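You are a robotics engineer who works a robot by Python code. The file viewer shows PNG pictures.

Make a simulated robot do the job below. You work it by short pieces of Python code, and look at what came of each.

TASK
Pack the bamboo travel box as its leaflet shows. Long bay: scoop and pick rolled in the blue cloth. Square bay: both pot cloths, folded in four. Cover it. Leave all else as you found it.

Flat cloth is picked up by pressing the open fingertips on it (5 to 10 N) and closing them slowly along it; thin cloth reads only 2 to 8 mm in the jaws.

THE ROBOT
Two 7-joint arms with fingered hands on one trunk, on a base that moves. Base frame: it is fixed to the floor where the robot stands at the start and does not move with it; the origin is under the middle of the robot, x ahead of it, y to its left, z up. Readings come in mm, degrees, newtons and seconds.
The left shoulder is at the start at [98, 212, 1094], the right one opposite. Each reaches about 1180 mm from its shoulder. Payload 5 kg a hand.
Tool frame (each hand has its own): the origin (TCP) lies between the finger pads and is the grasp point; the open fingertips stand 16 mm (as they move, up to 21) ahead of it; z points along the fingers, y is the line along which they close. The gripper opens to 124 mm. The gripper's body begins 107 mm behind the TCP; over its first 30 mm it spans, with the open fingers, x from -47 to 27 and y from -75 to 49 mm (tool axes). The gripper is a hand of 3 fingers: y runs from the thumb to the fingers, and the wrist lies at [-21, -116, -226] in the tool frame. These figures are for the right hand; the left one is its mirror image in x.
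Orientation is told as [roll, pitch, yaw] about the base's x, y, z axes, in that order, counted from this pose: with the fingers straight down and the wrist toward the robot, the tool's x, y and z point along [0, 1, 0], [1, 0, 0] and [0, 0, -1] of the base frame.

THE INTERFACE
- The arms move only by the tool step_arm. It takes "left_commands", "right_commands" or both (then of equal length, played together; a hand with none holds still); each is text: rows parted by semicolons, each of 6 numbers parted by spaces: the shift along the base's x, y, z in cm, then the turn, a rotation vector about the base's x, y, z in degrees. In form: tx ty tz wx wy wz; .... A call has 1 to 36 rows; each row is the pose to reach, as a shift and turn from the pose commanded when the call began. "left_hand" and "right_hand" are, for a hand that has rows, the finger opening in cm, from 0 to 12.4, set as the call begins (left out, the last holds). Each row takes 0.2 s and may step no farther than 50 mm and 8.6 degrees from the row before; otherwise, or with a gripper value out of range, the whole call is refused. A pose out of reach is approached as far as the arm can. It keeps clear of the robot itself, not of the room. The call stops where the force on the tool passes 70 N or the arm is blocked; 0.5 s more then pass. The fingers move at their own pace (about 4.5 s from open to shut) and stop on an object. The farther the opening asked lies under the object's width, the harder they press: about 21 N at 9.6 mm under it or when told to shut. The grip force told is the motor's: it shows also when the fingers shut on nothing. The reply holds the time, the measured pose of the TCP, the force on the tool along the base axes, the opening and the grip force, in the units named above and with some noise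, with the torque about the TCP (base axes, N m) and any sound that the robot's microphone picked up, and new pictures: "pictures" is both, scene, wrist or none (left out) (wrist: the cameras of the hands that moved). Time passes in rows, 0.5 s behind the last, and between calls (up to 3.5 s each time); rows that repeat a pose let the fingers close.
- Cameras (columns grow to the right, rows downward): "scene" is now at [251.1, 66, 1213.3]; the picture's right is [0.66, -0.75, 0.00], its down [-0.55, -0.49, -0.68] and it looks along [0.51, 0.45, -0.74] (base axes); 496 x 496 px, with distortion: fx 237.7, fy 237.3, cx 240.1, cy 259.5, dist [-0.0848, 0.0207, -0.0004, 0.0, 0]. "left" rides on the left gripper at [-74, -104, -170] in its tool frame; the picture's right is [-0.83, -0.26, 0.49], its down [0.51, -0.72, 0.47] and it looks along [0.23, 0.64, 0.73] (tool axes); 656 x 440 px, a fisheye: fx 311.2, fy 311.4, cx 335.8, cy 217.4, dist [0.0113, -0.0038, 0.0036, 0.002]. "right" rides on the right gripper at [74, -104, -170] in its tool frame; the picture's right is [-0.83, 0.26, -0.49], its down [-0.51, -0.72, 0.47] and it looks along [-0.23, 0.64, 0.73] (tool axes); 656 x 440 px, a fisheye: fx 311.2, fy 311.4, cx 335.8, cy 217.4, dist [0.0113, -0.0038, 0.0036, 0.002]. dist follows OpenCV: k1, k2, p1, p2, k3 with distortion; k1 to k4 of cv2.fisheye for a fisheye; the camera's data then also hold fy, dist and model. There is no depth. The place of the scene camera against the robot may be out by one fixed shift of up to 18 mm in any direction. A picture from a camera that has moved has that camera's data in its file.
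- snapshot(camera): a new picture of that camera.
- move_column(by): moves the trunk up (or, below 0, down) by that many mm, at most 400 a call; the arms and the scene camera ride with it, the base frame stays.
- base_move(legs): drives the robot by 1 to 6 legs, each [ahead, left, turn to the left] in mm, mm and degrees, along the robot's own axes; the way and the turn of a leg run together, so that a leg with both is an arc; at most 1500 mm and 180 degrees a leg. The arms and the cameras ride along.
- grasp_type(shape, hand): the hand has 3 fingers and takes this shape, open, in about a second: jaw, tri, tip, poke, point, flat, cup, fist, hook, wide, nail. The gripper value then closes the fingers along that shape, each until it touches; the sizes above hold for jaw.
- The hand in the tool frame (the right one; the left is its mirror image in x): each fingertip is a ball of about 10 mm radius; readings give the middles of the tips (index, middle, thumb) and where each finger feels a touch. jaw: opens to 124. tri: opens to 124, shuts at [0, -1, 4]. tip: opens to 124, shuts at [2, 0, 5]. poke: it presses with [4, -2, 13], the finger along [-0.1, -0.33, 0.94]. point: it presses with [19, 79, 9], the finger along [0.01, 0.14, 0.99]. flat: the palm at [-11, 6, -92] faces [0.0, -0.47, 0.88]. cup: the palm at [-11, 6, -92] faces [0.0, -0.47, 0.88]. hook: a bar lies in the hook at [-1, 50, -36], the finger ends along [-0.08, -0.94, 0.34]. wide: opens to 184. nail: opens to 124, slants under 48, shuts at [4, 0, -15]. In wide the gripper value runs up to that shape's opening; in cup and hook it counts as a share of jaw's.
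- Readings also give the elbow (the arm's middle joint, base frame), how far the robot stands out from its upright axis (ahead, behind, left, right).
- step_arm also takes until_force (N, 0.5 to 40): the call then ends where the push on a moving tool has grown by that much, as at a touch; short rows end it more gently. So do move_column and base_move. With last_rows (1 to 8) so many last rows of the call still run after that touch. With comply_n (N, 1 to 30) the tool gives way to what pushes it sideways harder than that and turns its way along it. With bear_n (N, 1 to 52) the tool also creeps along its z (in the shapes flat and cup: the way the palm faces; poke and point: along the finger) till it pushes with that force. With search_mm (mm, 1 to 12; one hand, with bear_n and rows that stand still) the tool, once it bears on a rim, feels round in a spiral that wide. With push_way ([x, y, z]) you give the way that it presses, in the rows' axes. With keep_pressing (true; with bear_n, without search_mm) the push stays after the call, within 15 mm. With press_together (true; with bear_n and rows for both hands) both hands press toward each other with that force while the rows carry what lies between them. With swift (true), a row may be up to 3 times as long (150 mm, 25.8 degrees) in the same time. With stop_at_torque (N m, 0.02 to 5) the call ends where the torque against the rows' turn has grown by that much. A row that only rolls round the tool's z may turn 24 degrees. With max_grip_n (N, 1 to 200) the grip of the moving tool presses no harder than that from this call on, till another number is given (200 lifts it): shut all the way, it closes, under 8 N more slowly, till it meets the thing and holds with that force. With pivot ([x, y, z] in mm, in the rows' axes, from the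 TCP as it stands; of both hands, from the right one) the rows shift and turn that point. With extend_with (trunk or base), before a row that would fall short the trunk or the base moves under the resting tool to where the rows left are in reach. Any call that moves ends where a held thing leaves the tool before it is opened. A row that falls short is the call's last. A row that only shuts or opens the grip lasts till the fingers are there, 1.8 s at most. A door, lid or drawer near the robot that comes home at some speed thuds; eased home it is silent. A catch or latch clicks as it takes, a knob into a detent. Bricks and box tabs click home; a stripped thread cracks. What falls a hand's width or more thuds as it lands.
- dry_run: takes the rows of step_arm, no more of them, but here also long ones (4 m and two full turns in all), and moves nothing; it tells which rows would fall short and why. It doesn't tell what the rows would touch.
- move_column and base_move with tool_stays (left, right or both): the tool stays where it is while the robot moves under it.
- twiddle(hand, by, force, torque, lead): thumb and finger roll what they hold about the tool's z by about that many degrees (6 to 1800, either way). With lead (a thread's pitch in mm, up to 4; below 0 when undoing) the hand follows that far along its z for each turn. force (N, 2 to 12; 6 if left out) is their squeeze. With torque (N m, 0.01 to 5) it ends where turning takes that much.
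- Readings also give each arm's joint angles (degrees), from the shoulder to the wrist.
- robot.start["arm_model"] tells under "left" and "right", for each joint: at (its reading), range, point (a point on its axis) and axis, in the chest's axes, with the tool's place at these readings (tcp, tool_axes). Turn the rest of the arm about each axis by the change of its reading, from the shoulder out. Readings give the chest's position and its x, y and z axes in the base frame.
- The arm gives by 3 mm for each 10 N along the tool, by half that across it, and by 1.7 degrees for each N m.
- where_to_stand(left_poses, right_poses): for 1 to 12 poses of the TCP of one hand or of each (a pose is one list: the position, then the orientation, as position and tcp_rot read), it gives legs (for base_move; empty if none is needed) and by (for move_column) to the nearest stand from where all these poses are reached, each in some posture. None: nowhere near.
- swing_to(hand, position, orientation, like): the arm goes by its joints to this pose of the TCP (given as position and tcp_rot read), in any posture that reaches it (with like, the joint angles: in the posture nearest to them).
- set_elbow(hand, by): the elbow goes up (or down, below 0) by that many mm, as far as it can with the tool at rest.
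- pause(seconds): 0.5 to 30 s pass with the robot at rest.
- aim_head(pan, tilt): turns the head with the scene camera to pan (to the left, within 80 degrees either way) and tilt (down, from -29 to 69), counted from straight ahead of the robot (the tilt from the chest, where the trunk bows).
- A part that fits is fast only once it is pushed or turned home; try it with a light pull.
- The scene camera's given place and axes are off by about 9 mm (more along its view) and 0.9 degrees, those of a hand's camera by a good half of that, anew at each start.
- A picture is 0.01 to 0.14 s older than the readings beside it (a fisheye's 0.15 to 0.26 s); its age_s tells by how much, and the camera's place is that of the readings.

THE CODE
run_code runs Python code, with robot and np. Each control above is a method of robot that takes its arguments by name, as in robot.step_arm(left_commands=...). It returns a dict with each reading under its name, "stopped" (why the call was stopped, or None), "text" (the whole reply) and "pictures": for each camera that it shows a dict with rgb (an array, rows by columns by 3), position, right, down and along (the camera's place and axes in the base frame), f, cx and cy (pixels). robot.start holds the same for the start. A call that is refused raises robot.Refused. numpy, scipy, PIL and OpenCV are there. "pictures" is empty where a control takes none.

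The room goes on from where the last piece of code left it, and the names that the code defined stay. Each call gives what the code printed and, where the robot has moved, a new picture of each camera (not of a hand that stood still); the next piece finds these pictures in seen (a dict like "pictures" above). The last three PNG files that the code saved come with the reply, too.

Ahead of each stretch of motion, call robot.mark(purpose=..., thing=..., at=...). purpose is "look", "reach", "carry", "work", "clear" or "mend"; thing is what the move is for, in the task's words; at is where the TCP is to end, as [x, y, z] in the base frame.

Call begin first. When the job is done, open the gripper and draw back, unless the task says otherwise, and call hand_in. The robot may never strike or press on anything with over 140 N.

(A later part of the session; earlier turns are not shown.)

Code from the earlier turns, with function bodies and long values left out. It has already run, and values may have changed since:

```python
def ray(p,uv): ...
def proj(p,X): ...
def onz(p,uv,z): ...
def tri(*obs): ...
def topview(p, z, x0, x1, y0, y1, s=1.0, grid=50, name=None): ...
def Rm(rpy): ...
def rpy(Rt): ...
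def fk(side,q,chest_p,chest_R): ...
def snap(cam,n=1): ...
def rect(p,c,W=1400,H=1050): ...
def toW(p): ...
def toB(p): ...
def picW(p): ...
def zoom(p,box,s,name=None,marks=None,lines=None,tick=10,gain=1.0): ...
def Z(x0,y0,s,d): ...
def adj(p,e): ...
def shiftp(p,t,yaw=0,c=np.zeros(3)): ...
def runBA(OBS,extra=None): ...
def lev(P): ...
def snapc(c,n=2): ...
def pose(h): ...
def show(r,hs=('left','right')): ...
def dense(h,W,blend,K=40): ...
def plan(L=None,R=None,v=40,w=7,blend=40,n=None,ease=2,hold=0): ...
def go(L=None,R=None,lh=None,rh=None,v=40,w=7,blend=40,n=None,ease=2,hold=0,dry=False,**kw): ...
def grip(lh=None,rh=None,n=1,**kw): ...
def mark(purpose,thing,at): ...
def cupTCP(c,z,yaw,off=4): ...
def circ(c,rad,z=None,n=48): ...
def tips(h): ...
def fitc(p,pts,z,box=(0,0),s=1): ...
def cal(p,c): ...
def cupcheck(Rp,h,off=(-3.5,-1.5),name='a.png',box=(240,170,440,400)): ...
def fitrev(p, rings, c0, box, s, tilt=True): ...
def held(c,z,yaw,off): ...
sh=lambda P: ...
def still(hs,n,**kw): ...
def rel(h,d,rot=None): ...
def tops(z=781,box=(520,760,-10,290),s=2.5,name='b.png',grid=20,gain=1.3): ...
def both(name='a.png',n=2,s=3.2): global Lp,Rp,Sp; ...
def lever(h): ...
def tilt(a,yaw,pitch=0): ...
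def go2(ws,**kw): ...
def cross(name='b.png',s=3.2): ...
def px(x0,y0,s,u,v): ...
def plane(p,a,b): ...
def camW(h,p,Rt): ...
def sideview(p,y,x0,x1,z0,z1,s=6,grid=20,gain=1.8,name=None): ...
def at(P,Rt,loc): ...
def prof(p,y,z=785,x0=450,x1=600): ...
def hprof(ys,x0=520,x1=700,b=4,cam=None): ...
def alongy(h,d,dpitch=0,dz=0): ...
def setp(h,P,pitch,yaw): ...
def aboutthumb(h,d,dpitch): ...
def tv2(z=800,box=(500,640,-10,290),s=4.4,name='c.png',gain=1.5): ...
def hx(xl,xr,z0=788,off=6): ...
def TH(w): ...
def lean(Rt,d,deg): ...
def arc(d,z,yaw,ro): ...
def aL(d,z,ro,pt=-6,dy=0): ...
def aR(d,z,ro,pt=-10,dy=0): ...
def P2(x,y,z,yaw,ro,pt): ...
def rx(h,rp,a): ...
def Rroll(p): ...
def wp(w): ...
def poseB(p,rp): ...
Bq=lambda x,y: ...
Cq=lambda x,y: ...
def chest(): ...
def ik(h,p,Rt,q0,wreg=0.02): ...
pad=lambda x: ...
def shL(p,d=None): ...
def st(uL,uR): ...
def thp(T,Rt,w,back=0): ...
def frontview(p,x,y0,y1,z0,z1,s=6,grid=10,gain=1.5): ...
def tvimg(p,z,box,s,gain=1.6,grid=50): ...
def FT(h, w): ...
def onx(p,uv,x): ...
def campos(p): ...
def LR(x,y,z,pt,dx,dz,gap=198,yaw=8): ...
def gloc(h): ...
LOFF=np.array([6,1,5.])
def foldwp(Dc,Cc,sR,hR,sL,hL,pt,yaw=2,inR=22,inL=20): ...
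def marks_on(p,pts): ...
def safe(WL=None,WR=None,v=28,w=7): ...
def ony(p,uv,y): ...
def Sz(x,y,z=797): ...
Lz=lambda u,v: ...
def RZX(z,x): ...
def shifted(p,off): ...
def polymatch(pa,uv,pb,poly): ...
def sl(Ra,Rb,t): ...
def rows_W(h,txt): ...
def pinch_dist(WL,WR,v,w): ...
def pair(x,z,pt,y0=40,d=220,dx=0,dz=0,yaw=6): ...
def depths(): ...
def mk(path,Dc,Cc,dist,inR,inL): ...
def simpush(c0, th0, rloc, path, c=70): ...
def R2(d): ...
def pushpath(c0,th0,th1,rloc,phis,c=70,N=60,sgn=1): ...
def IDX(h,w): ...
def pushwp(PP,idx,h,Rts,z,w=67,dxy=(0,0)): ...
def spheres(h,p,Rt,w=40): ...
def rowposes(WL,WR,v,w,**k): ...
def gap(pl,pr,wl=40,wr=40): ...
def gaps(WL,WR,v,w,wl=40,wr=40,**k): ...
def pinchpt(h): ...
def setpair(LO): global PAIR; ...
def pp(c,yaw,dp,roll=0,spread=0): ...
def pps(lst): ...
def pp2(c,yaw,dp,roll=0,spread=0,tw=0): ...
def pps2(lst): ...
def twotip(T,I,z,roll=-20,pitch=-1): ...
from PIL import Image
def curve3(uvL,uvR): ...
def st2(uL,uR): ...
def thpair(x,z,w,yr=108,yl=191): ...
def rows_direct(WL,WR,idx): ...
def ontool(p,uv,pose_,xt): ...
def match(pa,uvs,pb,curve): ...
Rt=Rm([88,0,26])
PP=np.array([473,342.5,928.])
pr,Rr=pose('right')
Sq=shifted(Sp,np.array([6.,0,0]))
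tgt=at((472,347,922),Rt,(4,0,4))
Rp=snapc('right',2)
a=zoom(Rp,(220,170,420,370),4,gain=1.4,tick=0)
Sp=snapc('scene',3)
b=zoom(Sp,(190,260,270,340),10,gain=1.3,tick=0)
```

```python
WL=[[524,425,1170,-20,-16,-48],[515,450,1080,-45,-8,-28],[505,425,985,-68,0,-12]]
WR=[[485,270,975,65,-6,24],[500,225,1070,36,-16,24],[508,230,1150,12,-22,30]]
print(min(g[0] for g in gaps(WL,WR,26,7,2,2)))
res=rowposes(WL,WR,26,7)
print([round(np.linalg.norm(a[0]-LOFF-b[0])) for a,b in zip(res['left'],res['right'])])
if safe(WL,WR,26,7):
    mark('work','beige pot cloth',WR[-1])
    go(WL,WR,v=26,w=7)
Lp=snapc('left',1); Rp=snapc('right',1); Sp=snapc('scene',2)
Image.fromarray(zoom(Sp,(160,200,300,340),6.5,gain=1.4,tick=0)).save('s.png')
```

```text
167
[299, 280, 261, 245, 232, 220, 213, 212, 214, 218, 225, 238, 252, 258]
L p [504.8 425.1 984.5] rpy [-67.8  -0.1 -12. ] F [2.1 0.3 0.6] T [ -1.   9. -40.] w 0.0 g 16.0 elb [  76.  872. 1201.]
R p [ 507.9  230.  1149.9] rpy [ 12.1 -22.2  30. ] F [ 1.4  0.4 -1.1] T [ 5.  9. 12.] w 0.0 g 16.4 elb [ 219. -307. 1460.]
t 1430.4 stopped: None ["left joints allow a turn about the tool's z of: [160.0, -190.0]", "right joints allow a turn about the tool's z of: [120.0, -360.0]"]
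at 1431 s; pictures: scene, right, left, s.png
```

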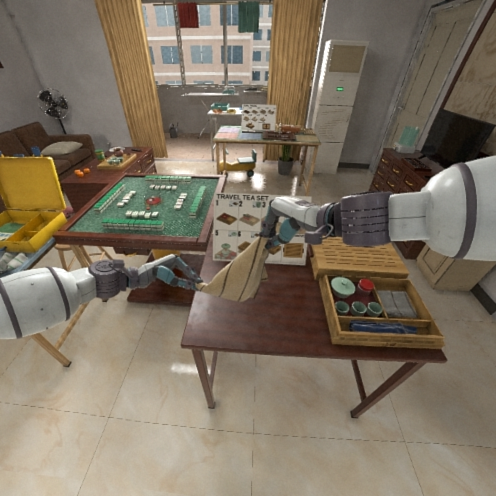

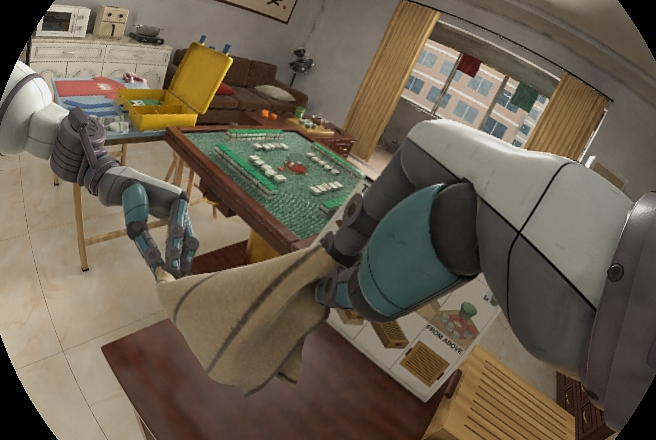

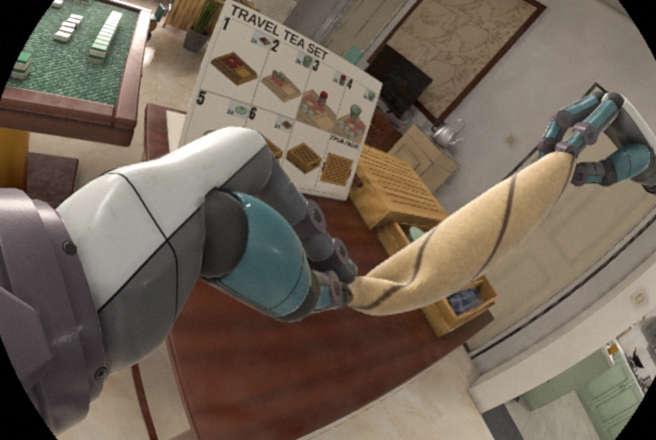

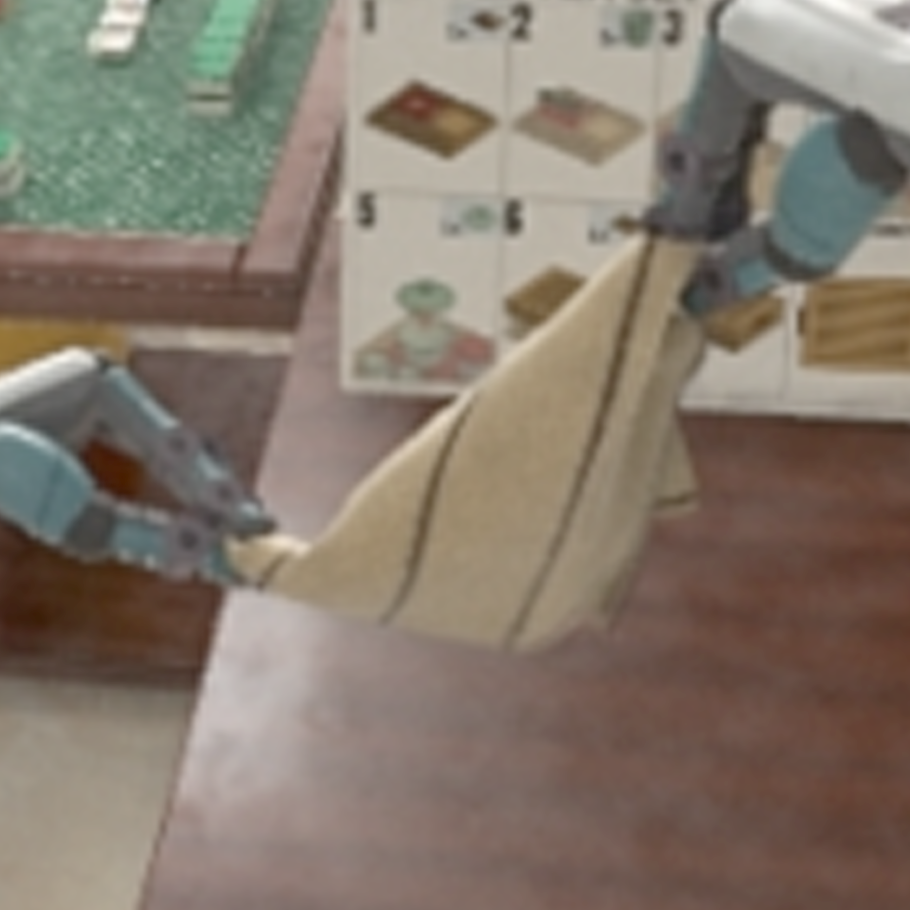

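```python
WL=[[510,370,925,-68,0,-12],[510,315,890,-66,0,-12]]; WR=[[508,230,1150,12,-22,48],[508,230,1150,12,-22,62]]
if safe(WL,WR,22,5):
    mark('work','beige pot cloth',WL[-1])
    go(WL,WR,v=22,w=5)
    grip(lh=40,n=1)
    WL=[[505,365,905,-68,0,-12],[492,405,985,-75,0,-10]]; WR=[[508,230,1150,12,-22,74],[508,230,1150,12,-22,85]]
    mark('reach','beige pot cloth corner',WL[-1])
    if safe(WL,WR,22,4): go(WL,WR,v=22,w=4,lh=48,ease=3)
    r=robot.pause(seconds=1.0)
Lp=snapc('left',1)
```

```text
L p [509.9 314.4 891. ] rpy [-66.1   0.  -12.2] F [2.1 0.4 1.6] T [  1.  12. -40.] w 0.0 g 15.7 elb [ 110.  802. 1111.]
R p [ 508.2  230.3 1149.9] rpy [ 11.5 -22.1  62.3] F [ 1.2  1.2 -1.6] T [-5. 11. 12.] w 0.0 g 15.9 elb [ 239. -248. 1551.]
t 1435.9 stopped: None ["left joints allow a turn about the tool's z of: [160.0, -190.0]", "right joints allow a turn about the tool's z of: [210.0, -360.0]"]
L p [509.9 314.5 890.6] rpy [-66.1   0.  -12.2] F [1.8 0.6 0.5] T [ -2.  10. -33.] w 39.4 g 0.1 elb [ 110.  802. 1111.]
t 1437.2 stopped: None ["left joints allow a turn about the tool's z of: [160.0, -190.0]"]
L p [491.7 404.7 984.9] rpy [-75.1   0.1  -9.7] F [2.3 0.3 0.6] T [ -1.   7. -43.] w 46.9 g 0.1 elb [  37.  850. 1127.]
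R p [ 507.7  229.5 1149.6] rpy [ 12.  -21.9  84.8] F [ 1.2  1.4 -0.7] T [-7. 16. 23.] w 0.0 g 16.4 elb [ 270. -230. 1513.]
t 1439.9 stopped: None ["left joints allow a turn about the tool's z of: [160.0, -190.0]", "right joints allow a turn about the tool's z of: [40.0, -320.0]"]
at 1442 s; pictures: scene, right, left
```

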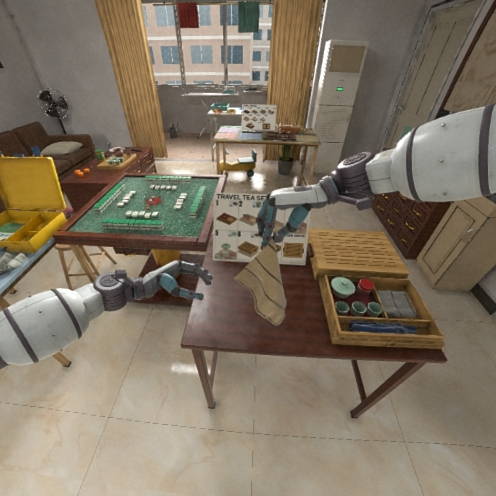

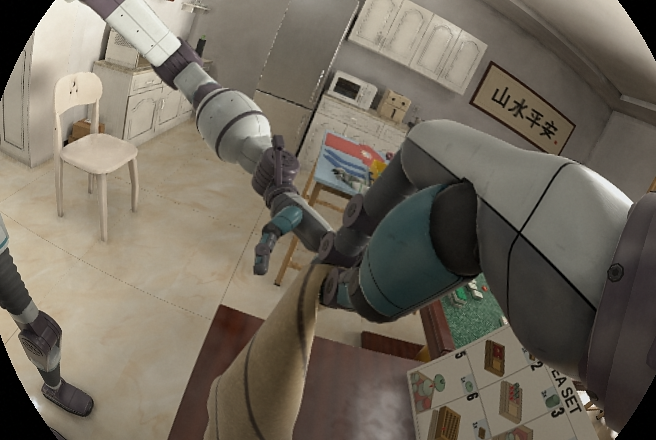

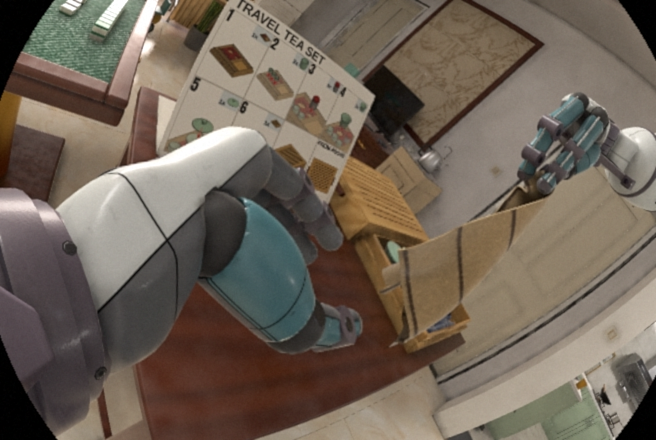

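```python
Lp=snapc('left',3); Rp=snapc('right',3); Sp=snapc('scene',5)
Image.fromarray(zoom(Sp,(200,220,310,340),8,gain=1.4,tick=10)).save('s.png')
Image.fromarray(np.hstack([zoom(Lp,(280,80,600,400),2.75,gain=1.4,tick=20),zoom(Rp,(180,220,400,440),4,gain=1.4,tick=20)])).save('b.png')
```

```text
at 1444 s; pictures: s.png, b.png
```

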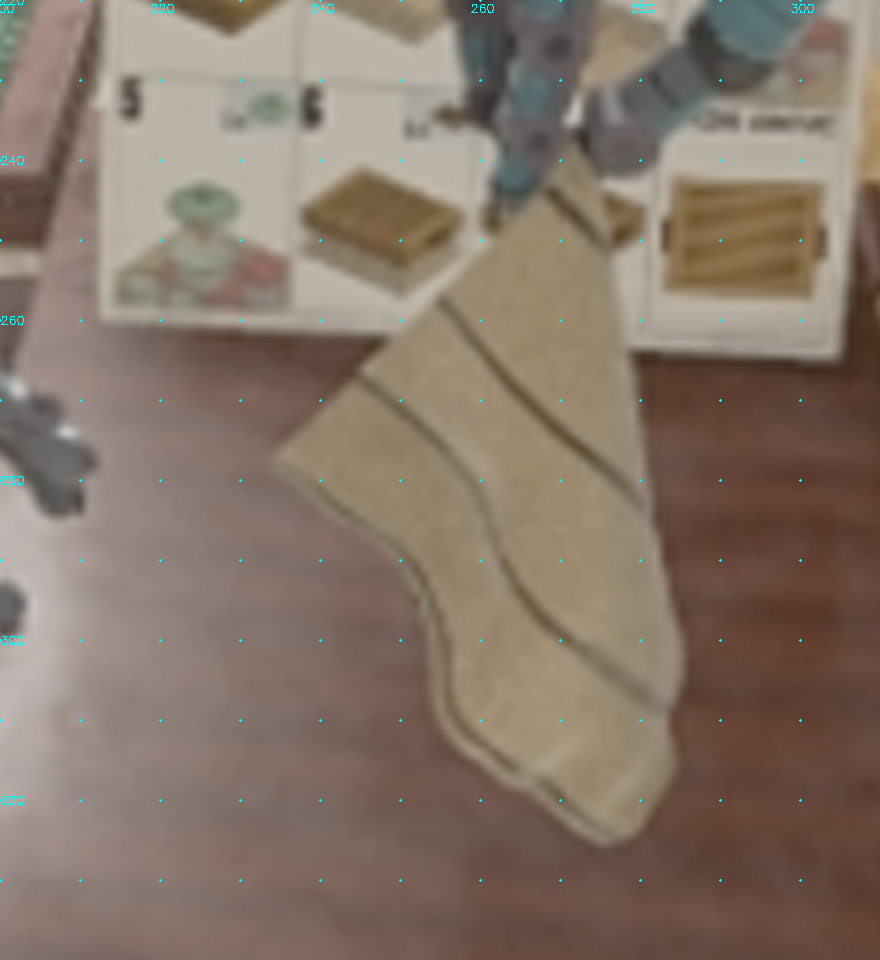

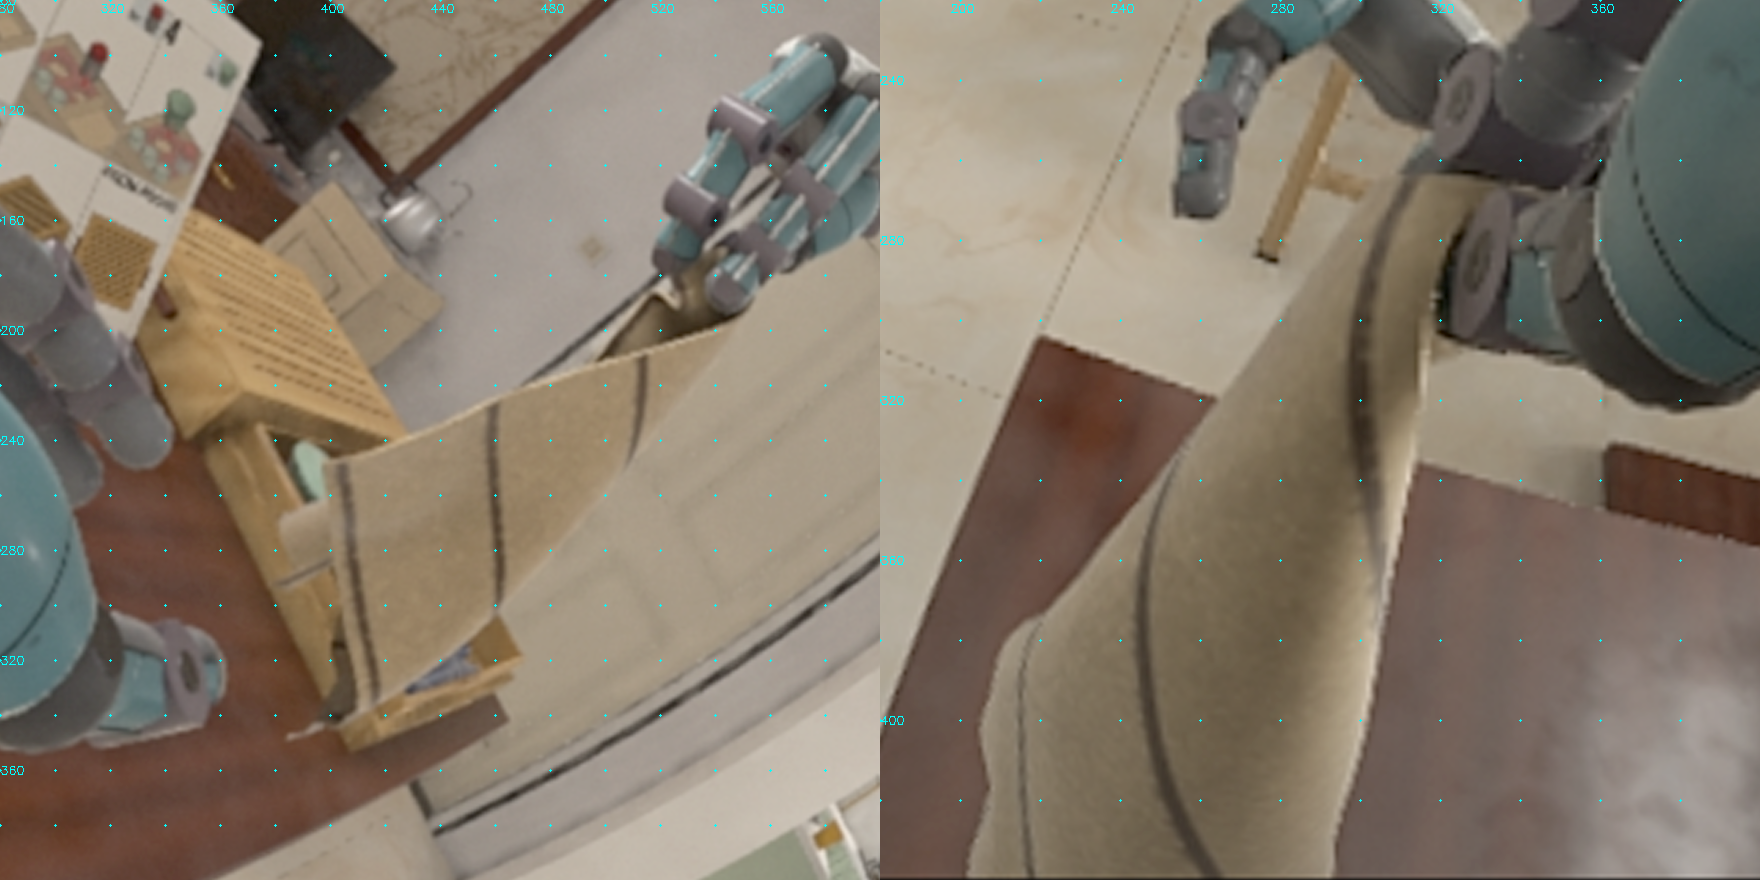

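```python
Sl=shifted(Sp,np.array([0.,-1,-5]))
c1,e=tri((Lp,(398.5,247)),(Sl,(234.5,277.5))); print(c1,e)
c2,e=tri((Lp,(460,225)),(Sl,(245,266.5))); print(c2,e)
m=match(Sl,[(243,284.5),(249,288.5)],Lp,[(399,247),(402,270),(406,300),(412,335)]); print(m)
u1=(c2-c1)/np.linalg.norm(c2-c1); u2=(m[0][0]-c1); u2/=np.linalg.norm(u2); nrm=np.cross(u1,u2); print(u1,u2,nrm/np.linalg.norm(nrm),np.degrees(np.arccos(u1@u2)))
```

```text
[ 514.4  314.  1008.7] [1.4 1.4]
[ 506.   283.2 1063.2] [2.3 2.3]
[(array([506.5, 288. , 991.2]), array([0.1, 0.1])), (array([502.4, 269.5, 979.5]), array([0., 0.]))]
[-0.1 -0.5  0.9] [-0.2 -0.8 -0.5] [ 1.  -0.3 -0. ] 92.43095367426578
at 1444 s; pictures: none, as the robot has not moved
```

```python
Rt=Rm([-68,0,-15]); tgt=at((508,293.5,1014),Rt,(-4,0,4))
WL=[(tgt[0]-55*Rt[:,2],Rt),tgt]
print(gap(tgt,pose('right'),44,2))
if safe(WL,None):
    mark('reach','beige pot cloth corner',tgt[0])
    go(WL,None,v=[22,14],lh=42,blend=20)
Lp=snapc('left',2); Sp=snapc('scene',3)
Image.fromarray(np.hstack([zoom(Lp,(270,170,470,370),4.4,gain=1.4,tick=0),zoom(Sp,(200,230,288,318),10,gain=1.4,tick=0)])).save('b.png')
```

```text
(116, 8, 10)
L p [ 509.8  299.2 1011.2] rpy [-67.8   0.  -15.1] F [2.  0.2 0.6] T [  1.  10. -35.] w 42.9 g 0.0 elb [ 125.  824. 1156.]
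t 1446.6 stopped: None ["left joints allow a turn about the tool's z of: [170.0, -190.0]"]
at 1447 s; pictures: scene, left, b.png
```

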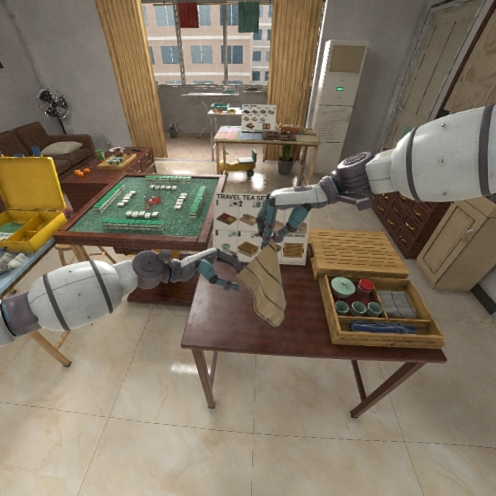

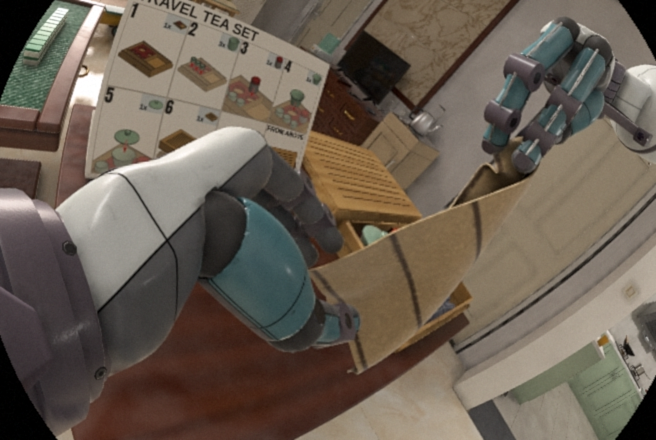

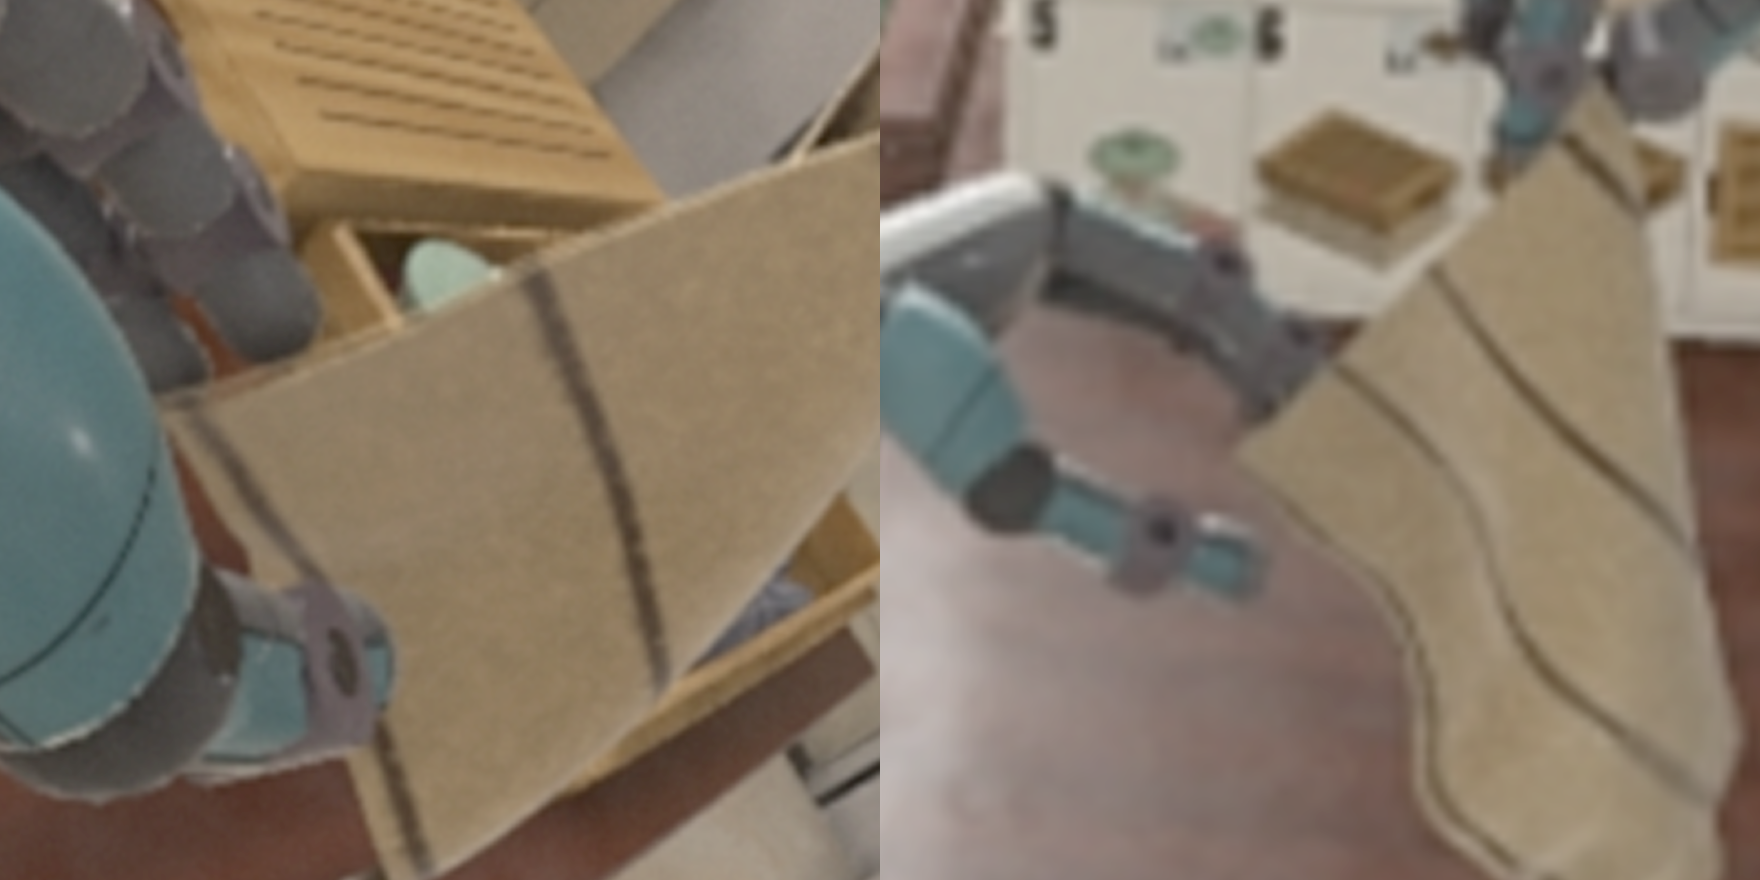

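```python
mark('work','beige pot cloth',(445,140,1050))
grip(lh=0,n=1,max_grip_n=16)
WL=[[502,305,1030,-50,-8,-13],[478,322,1050,-20,-18,-12],[451,323,1055,0,-22,-12]]
WR=[[497,195,1120,10,-22,60],[470,152,1075,4,-22,28],[445,140,1050,0,-22,12]]
print(min(g[0] for g in gaps(WL,WR,26,6,2,2)))
res=rowposes(WL,WR,26,6)
print([round(np.linalg.norm(a[0]-LOFF-b[0])) for a,b in zip(res['left'],res['right'])])
if safe(WL,WR,26,6): go(WL,WR,v=26,w=6)
both('a.png',2)
Image.fromarray(np.hstack([zoom(Lp,(300,100,600,420),3,gain=1.4,tick=20),zoom(Rp,(70,100,370,420),3,gain=1.4,tick=20)])).save('b.png')
```

```text
L p [ 509.8  299.2 1011.4] rpy [-67.8   0.  -15.1] F [2.  0.3 0.6] T [ -1.  11. -36.] w 0.0 g 16.0 elb [ 125.  824. 1156.]
t 1449.9 stopped: None ["left joints allow a turn about the tool's z of: [170.0, -190.0]"]
56
[157, 154, 149, 146, 145, 146, 147, 150, 155, 160, 165, 170, 175, 179, 181, 182]
L p [ 450.8  322.5 1055.2] rpy [ -0.3 -21.9 -12.1] F [ 1.1 -0.1  0.2] T [ 2. 19. -8.] w 0.0 g 16.2 elb [ 167.  815. 1193.]
R p [ 444.6  140.4 1050.6] rpy [  0.3 -21.9  12.3] F [ 0.7 -0.1 -0.7] T [4. 2. 9.] w 0.0 g 15.7 elb [ 207. -329. 1384.]
t 1454.0 stopped: None ["left joints allow a turn about the tool's z of: [290.0, -50.0]", "right joints allow a turn about the tool's z of: [80.0, -60.0]"]
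at 1455 s; pictures: scene, right, left, a.png, b.png
```

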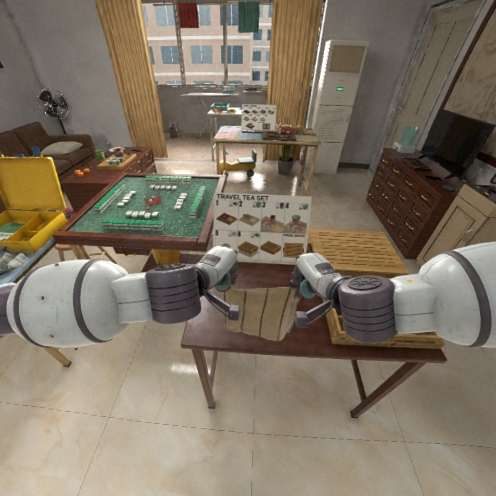

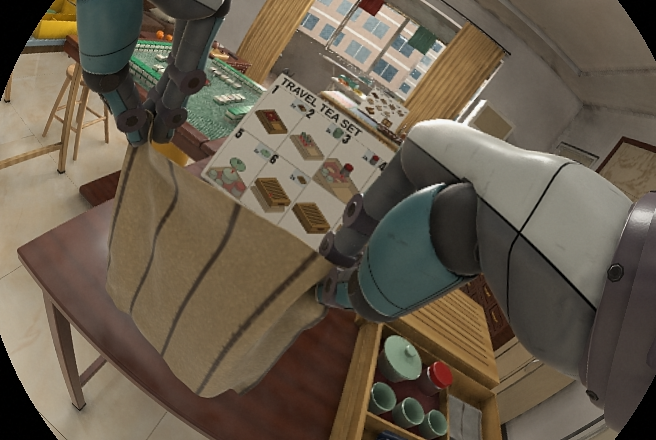

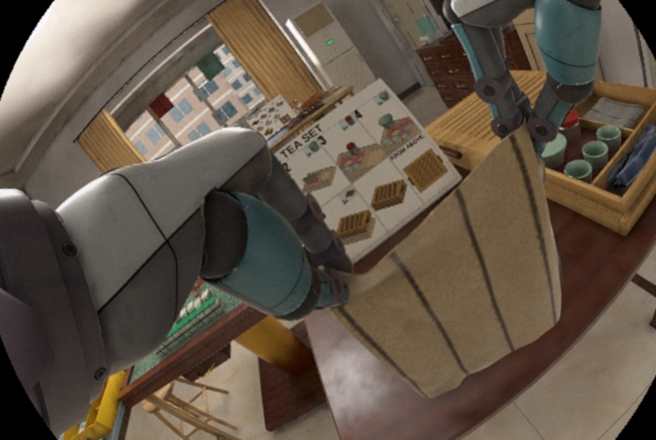

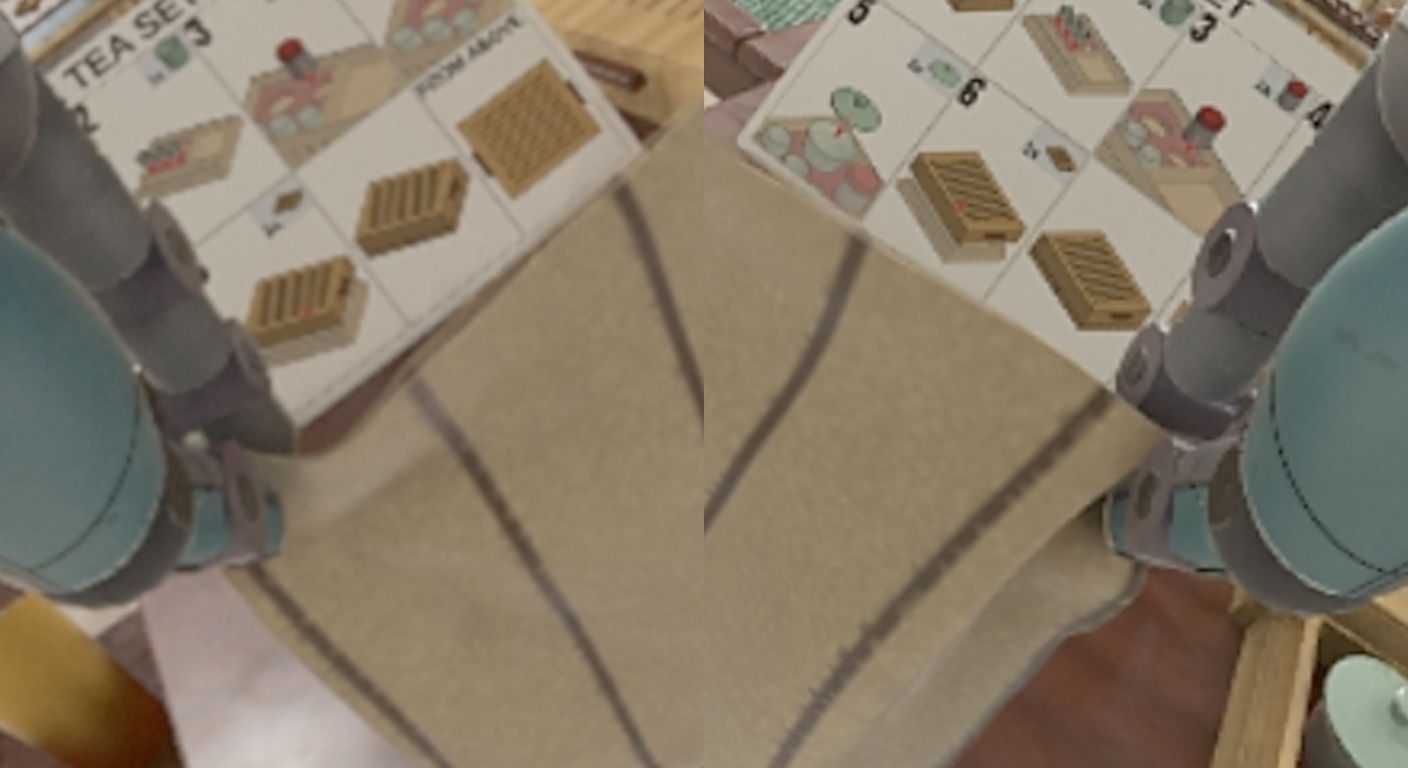

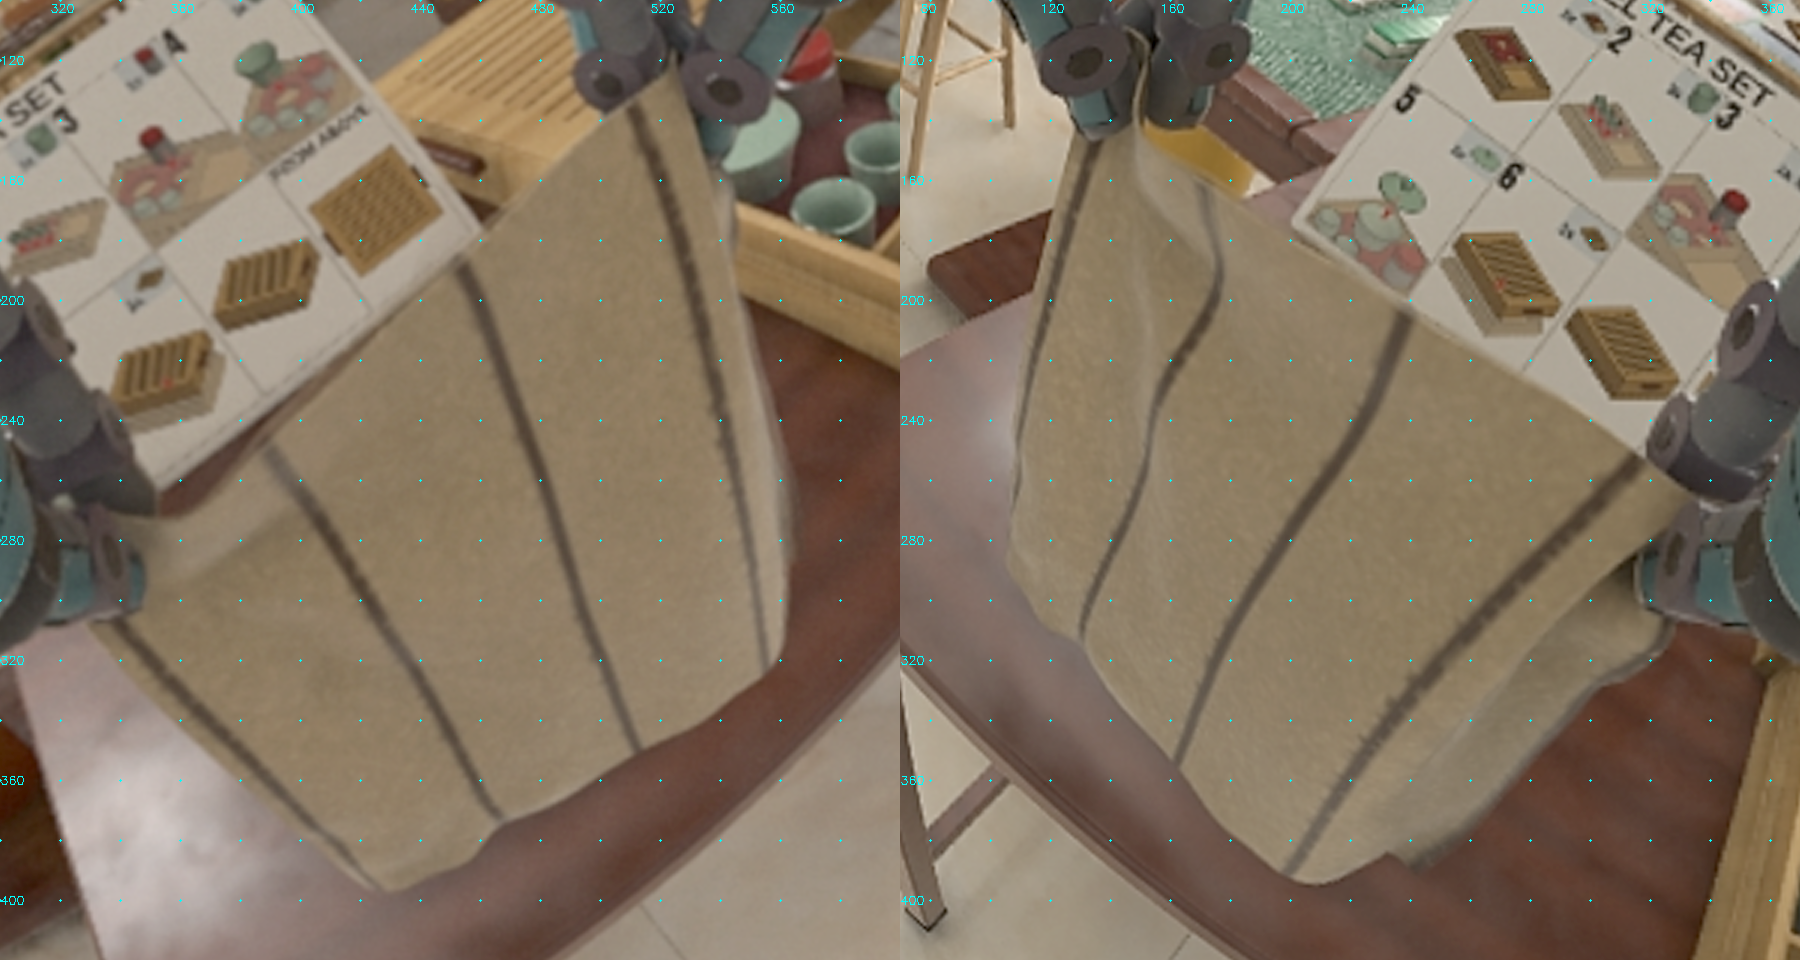

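```python
Lp=snapc('left',3); Rp=snapc('right',3)
T2=[st(a,b) for a,b in [((389,249),(171,162)),((453,188),(238,204)),((511,134),(317,254))]]
B2=[st(a,b) for a,b in [((428,397),(106,286)),((467,374),(131,313)),((513,350),(162,356)),((556,324),(199,391))]]
for x_ in T2+B2: print(x_)
print(pinchpt('left')-LOFF,pinchpt('right'))
Image.fromarray(np.hstack([zoom(Lp,(480,80,580,180),8,gain=1.5,tick=10),zoom(Rp,(290,230,390,330),8,gain=1.5,tick=10)])).save('b.png')
```

```text
(array([ 423.8,  277. , 1053.6]), array([0.4, 0.4]))
(array([ 426.5,  221.1, 1059.1]), array([0., 0.]))
(array([ 426.9,  163. , 1063.9]), array([0.8, 0.8]))
(array([445.1, 335.7, 822.9]), array([0.1, 0.1]))
(array([434.3, 283.1, 837.7]), array([0.9, 0.9]))
(array([425.8, 225.3, 826.2]), array([0.4, 0.4]))
(array([415.1, 169.2, 829.1]), array([2.5, 2.5]))
[ 444.8  323.8 1044.6] [ 442.8  139.  1045.6]
at 1456 s; pictures: b.png
```

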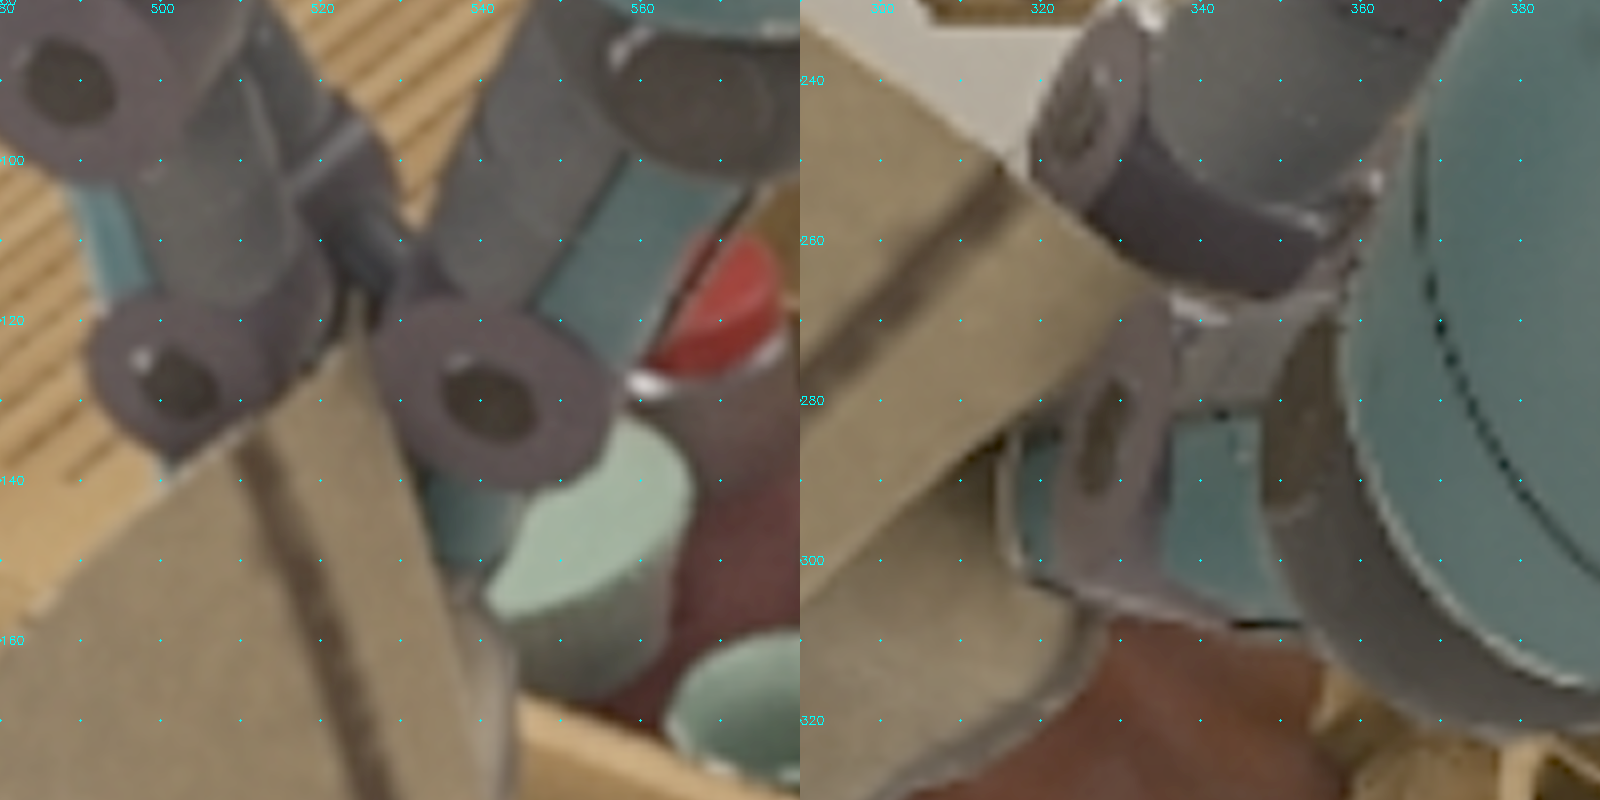

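```python
gl=gloc('left'); gr=gloc('right'); YC=225
path=[(405,1002,-40,196,10),(340,962,-52,204,9),(308,932,-50,208,9)]
WL=[];WR=[]
for x,z,pt,d,yw in path:
    a,b=pair(x,z,pt,y0=YC-d/2,d=d,yaw=yw); WL.append(a); WR.append(b)
print(min(g[0] for g in gaps(WL,WR,22,6,2,2)))
if safe(WL,WR,22,6):
    mark('work','beige pot cloth',WR[-1][0])
    go(WL,WR,v=[24,24,18],w=6,blend=25)
both('a.png',2)
Image.fromarray(np.hstack([zoom(Lp,(300,100,640,440),2.6,gain=1.4,tick=0),zoom(Rp,(30,100,370,440),2.6,gain=1.4,tick=0)])).save('b.png')
```

```text
59
L p [311.1 327.5 942.1] rpy [ -0.1 -50.1  -9. ] F [ 1.1 -2.8  1.2] T [  3.  27. -15.] w 0.0 g 16.1 elb [  37.  821. 1087.]
R p [307.5 122.5 936.9] rpy [ -0.3 -49.9   9. ] F [ 1.6  2.1 -1.7] T [  2. -14.  21.] w 0.0 g 16.1 elb [ 118. -338. 1173.]
t 1458.3 stopped: None ["left joints allow a turn about the tool's z of: [270.0, -130.0]", "right joints allow a turn about the tool's z of: [140.0, -270.0]"]
at 1460 s; pictures: scene, right, left, a.png, b.png
```

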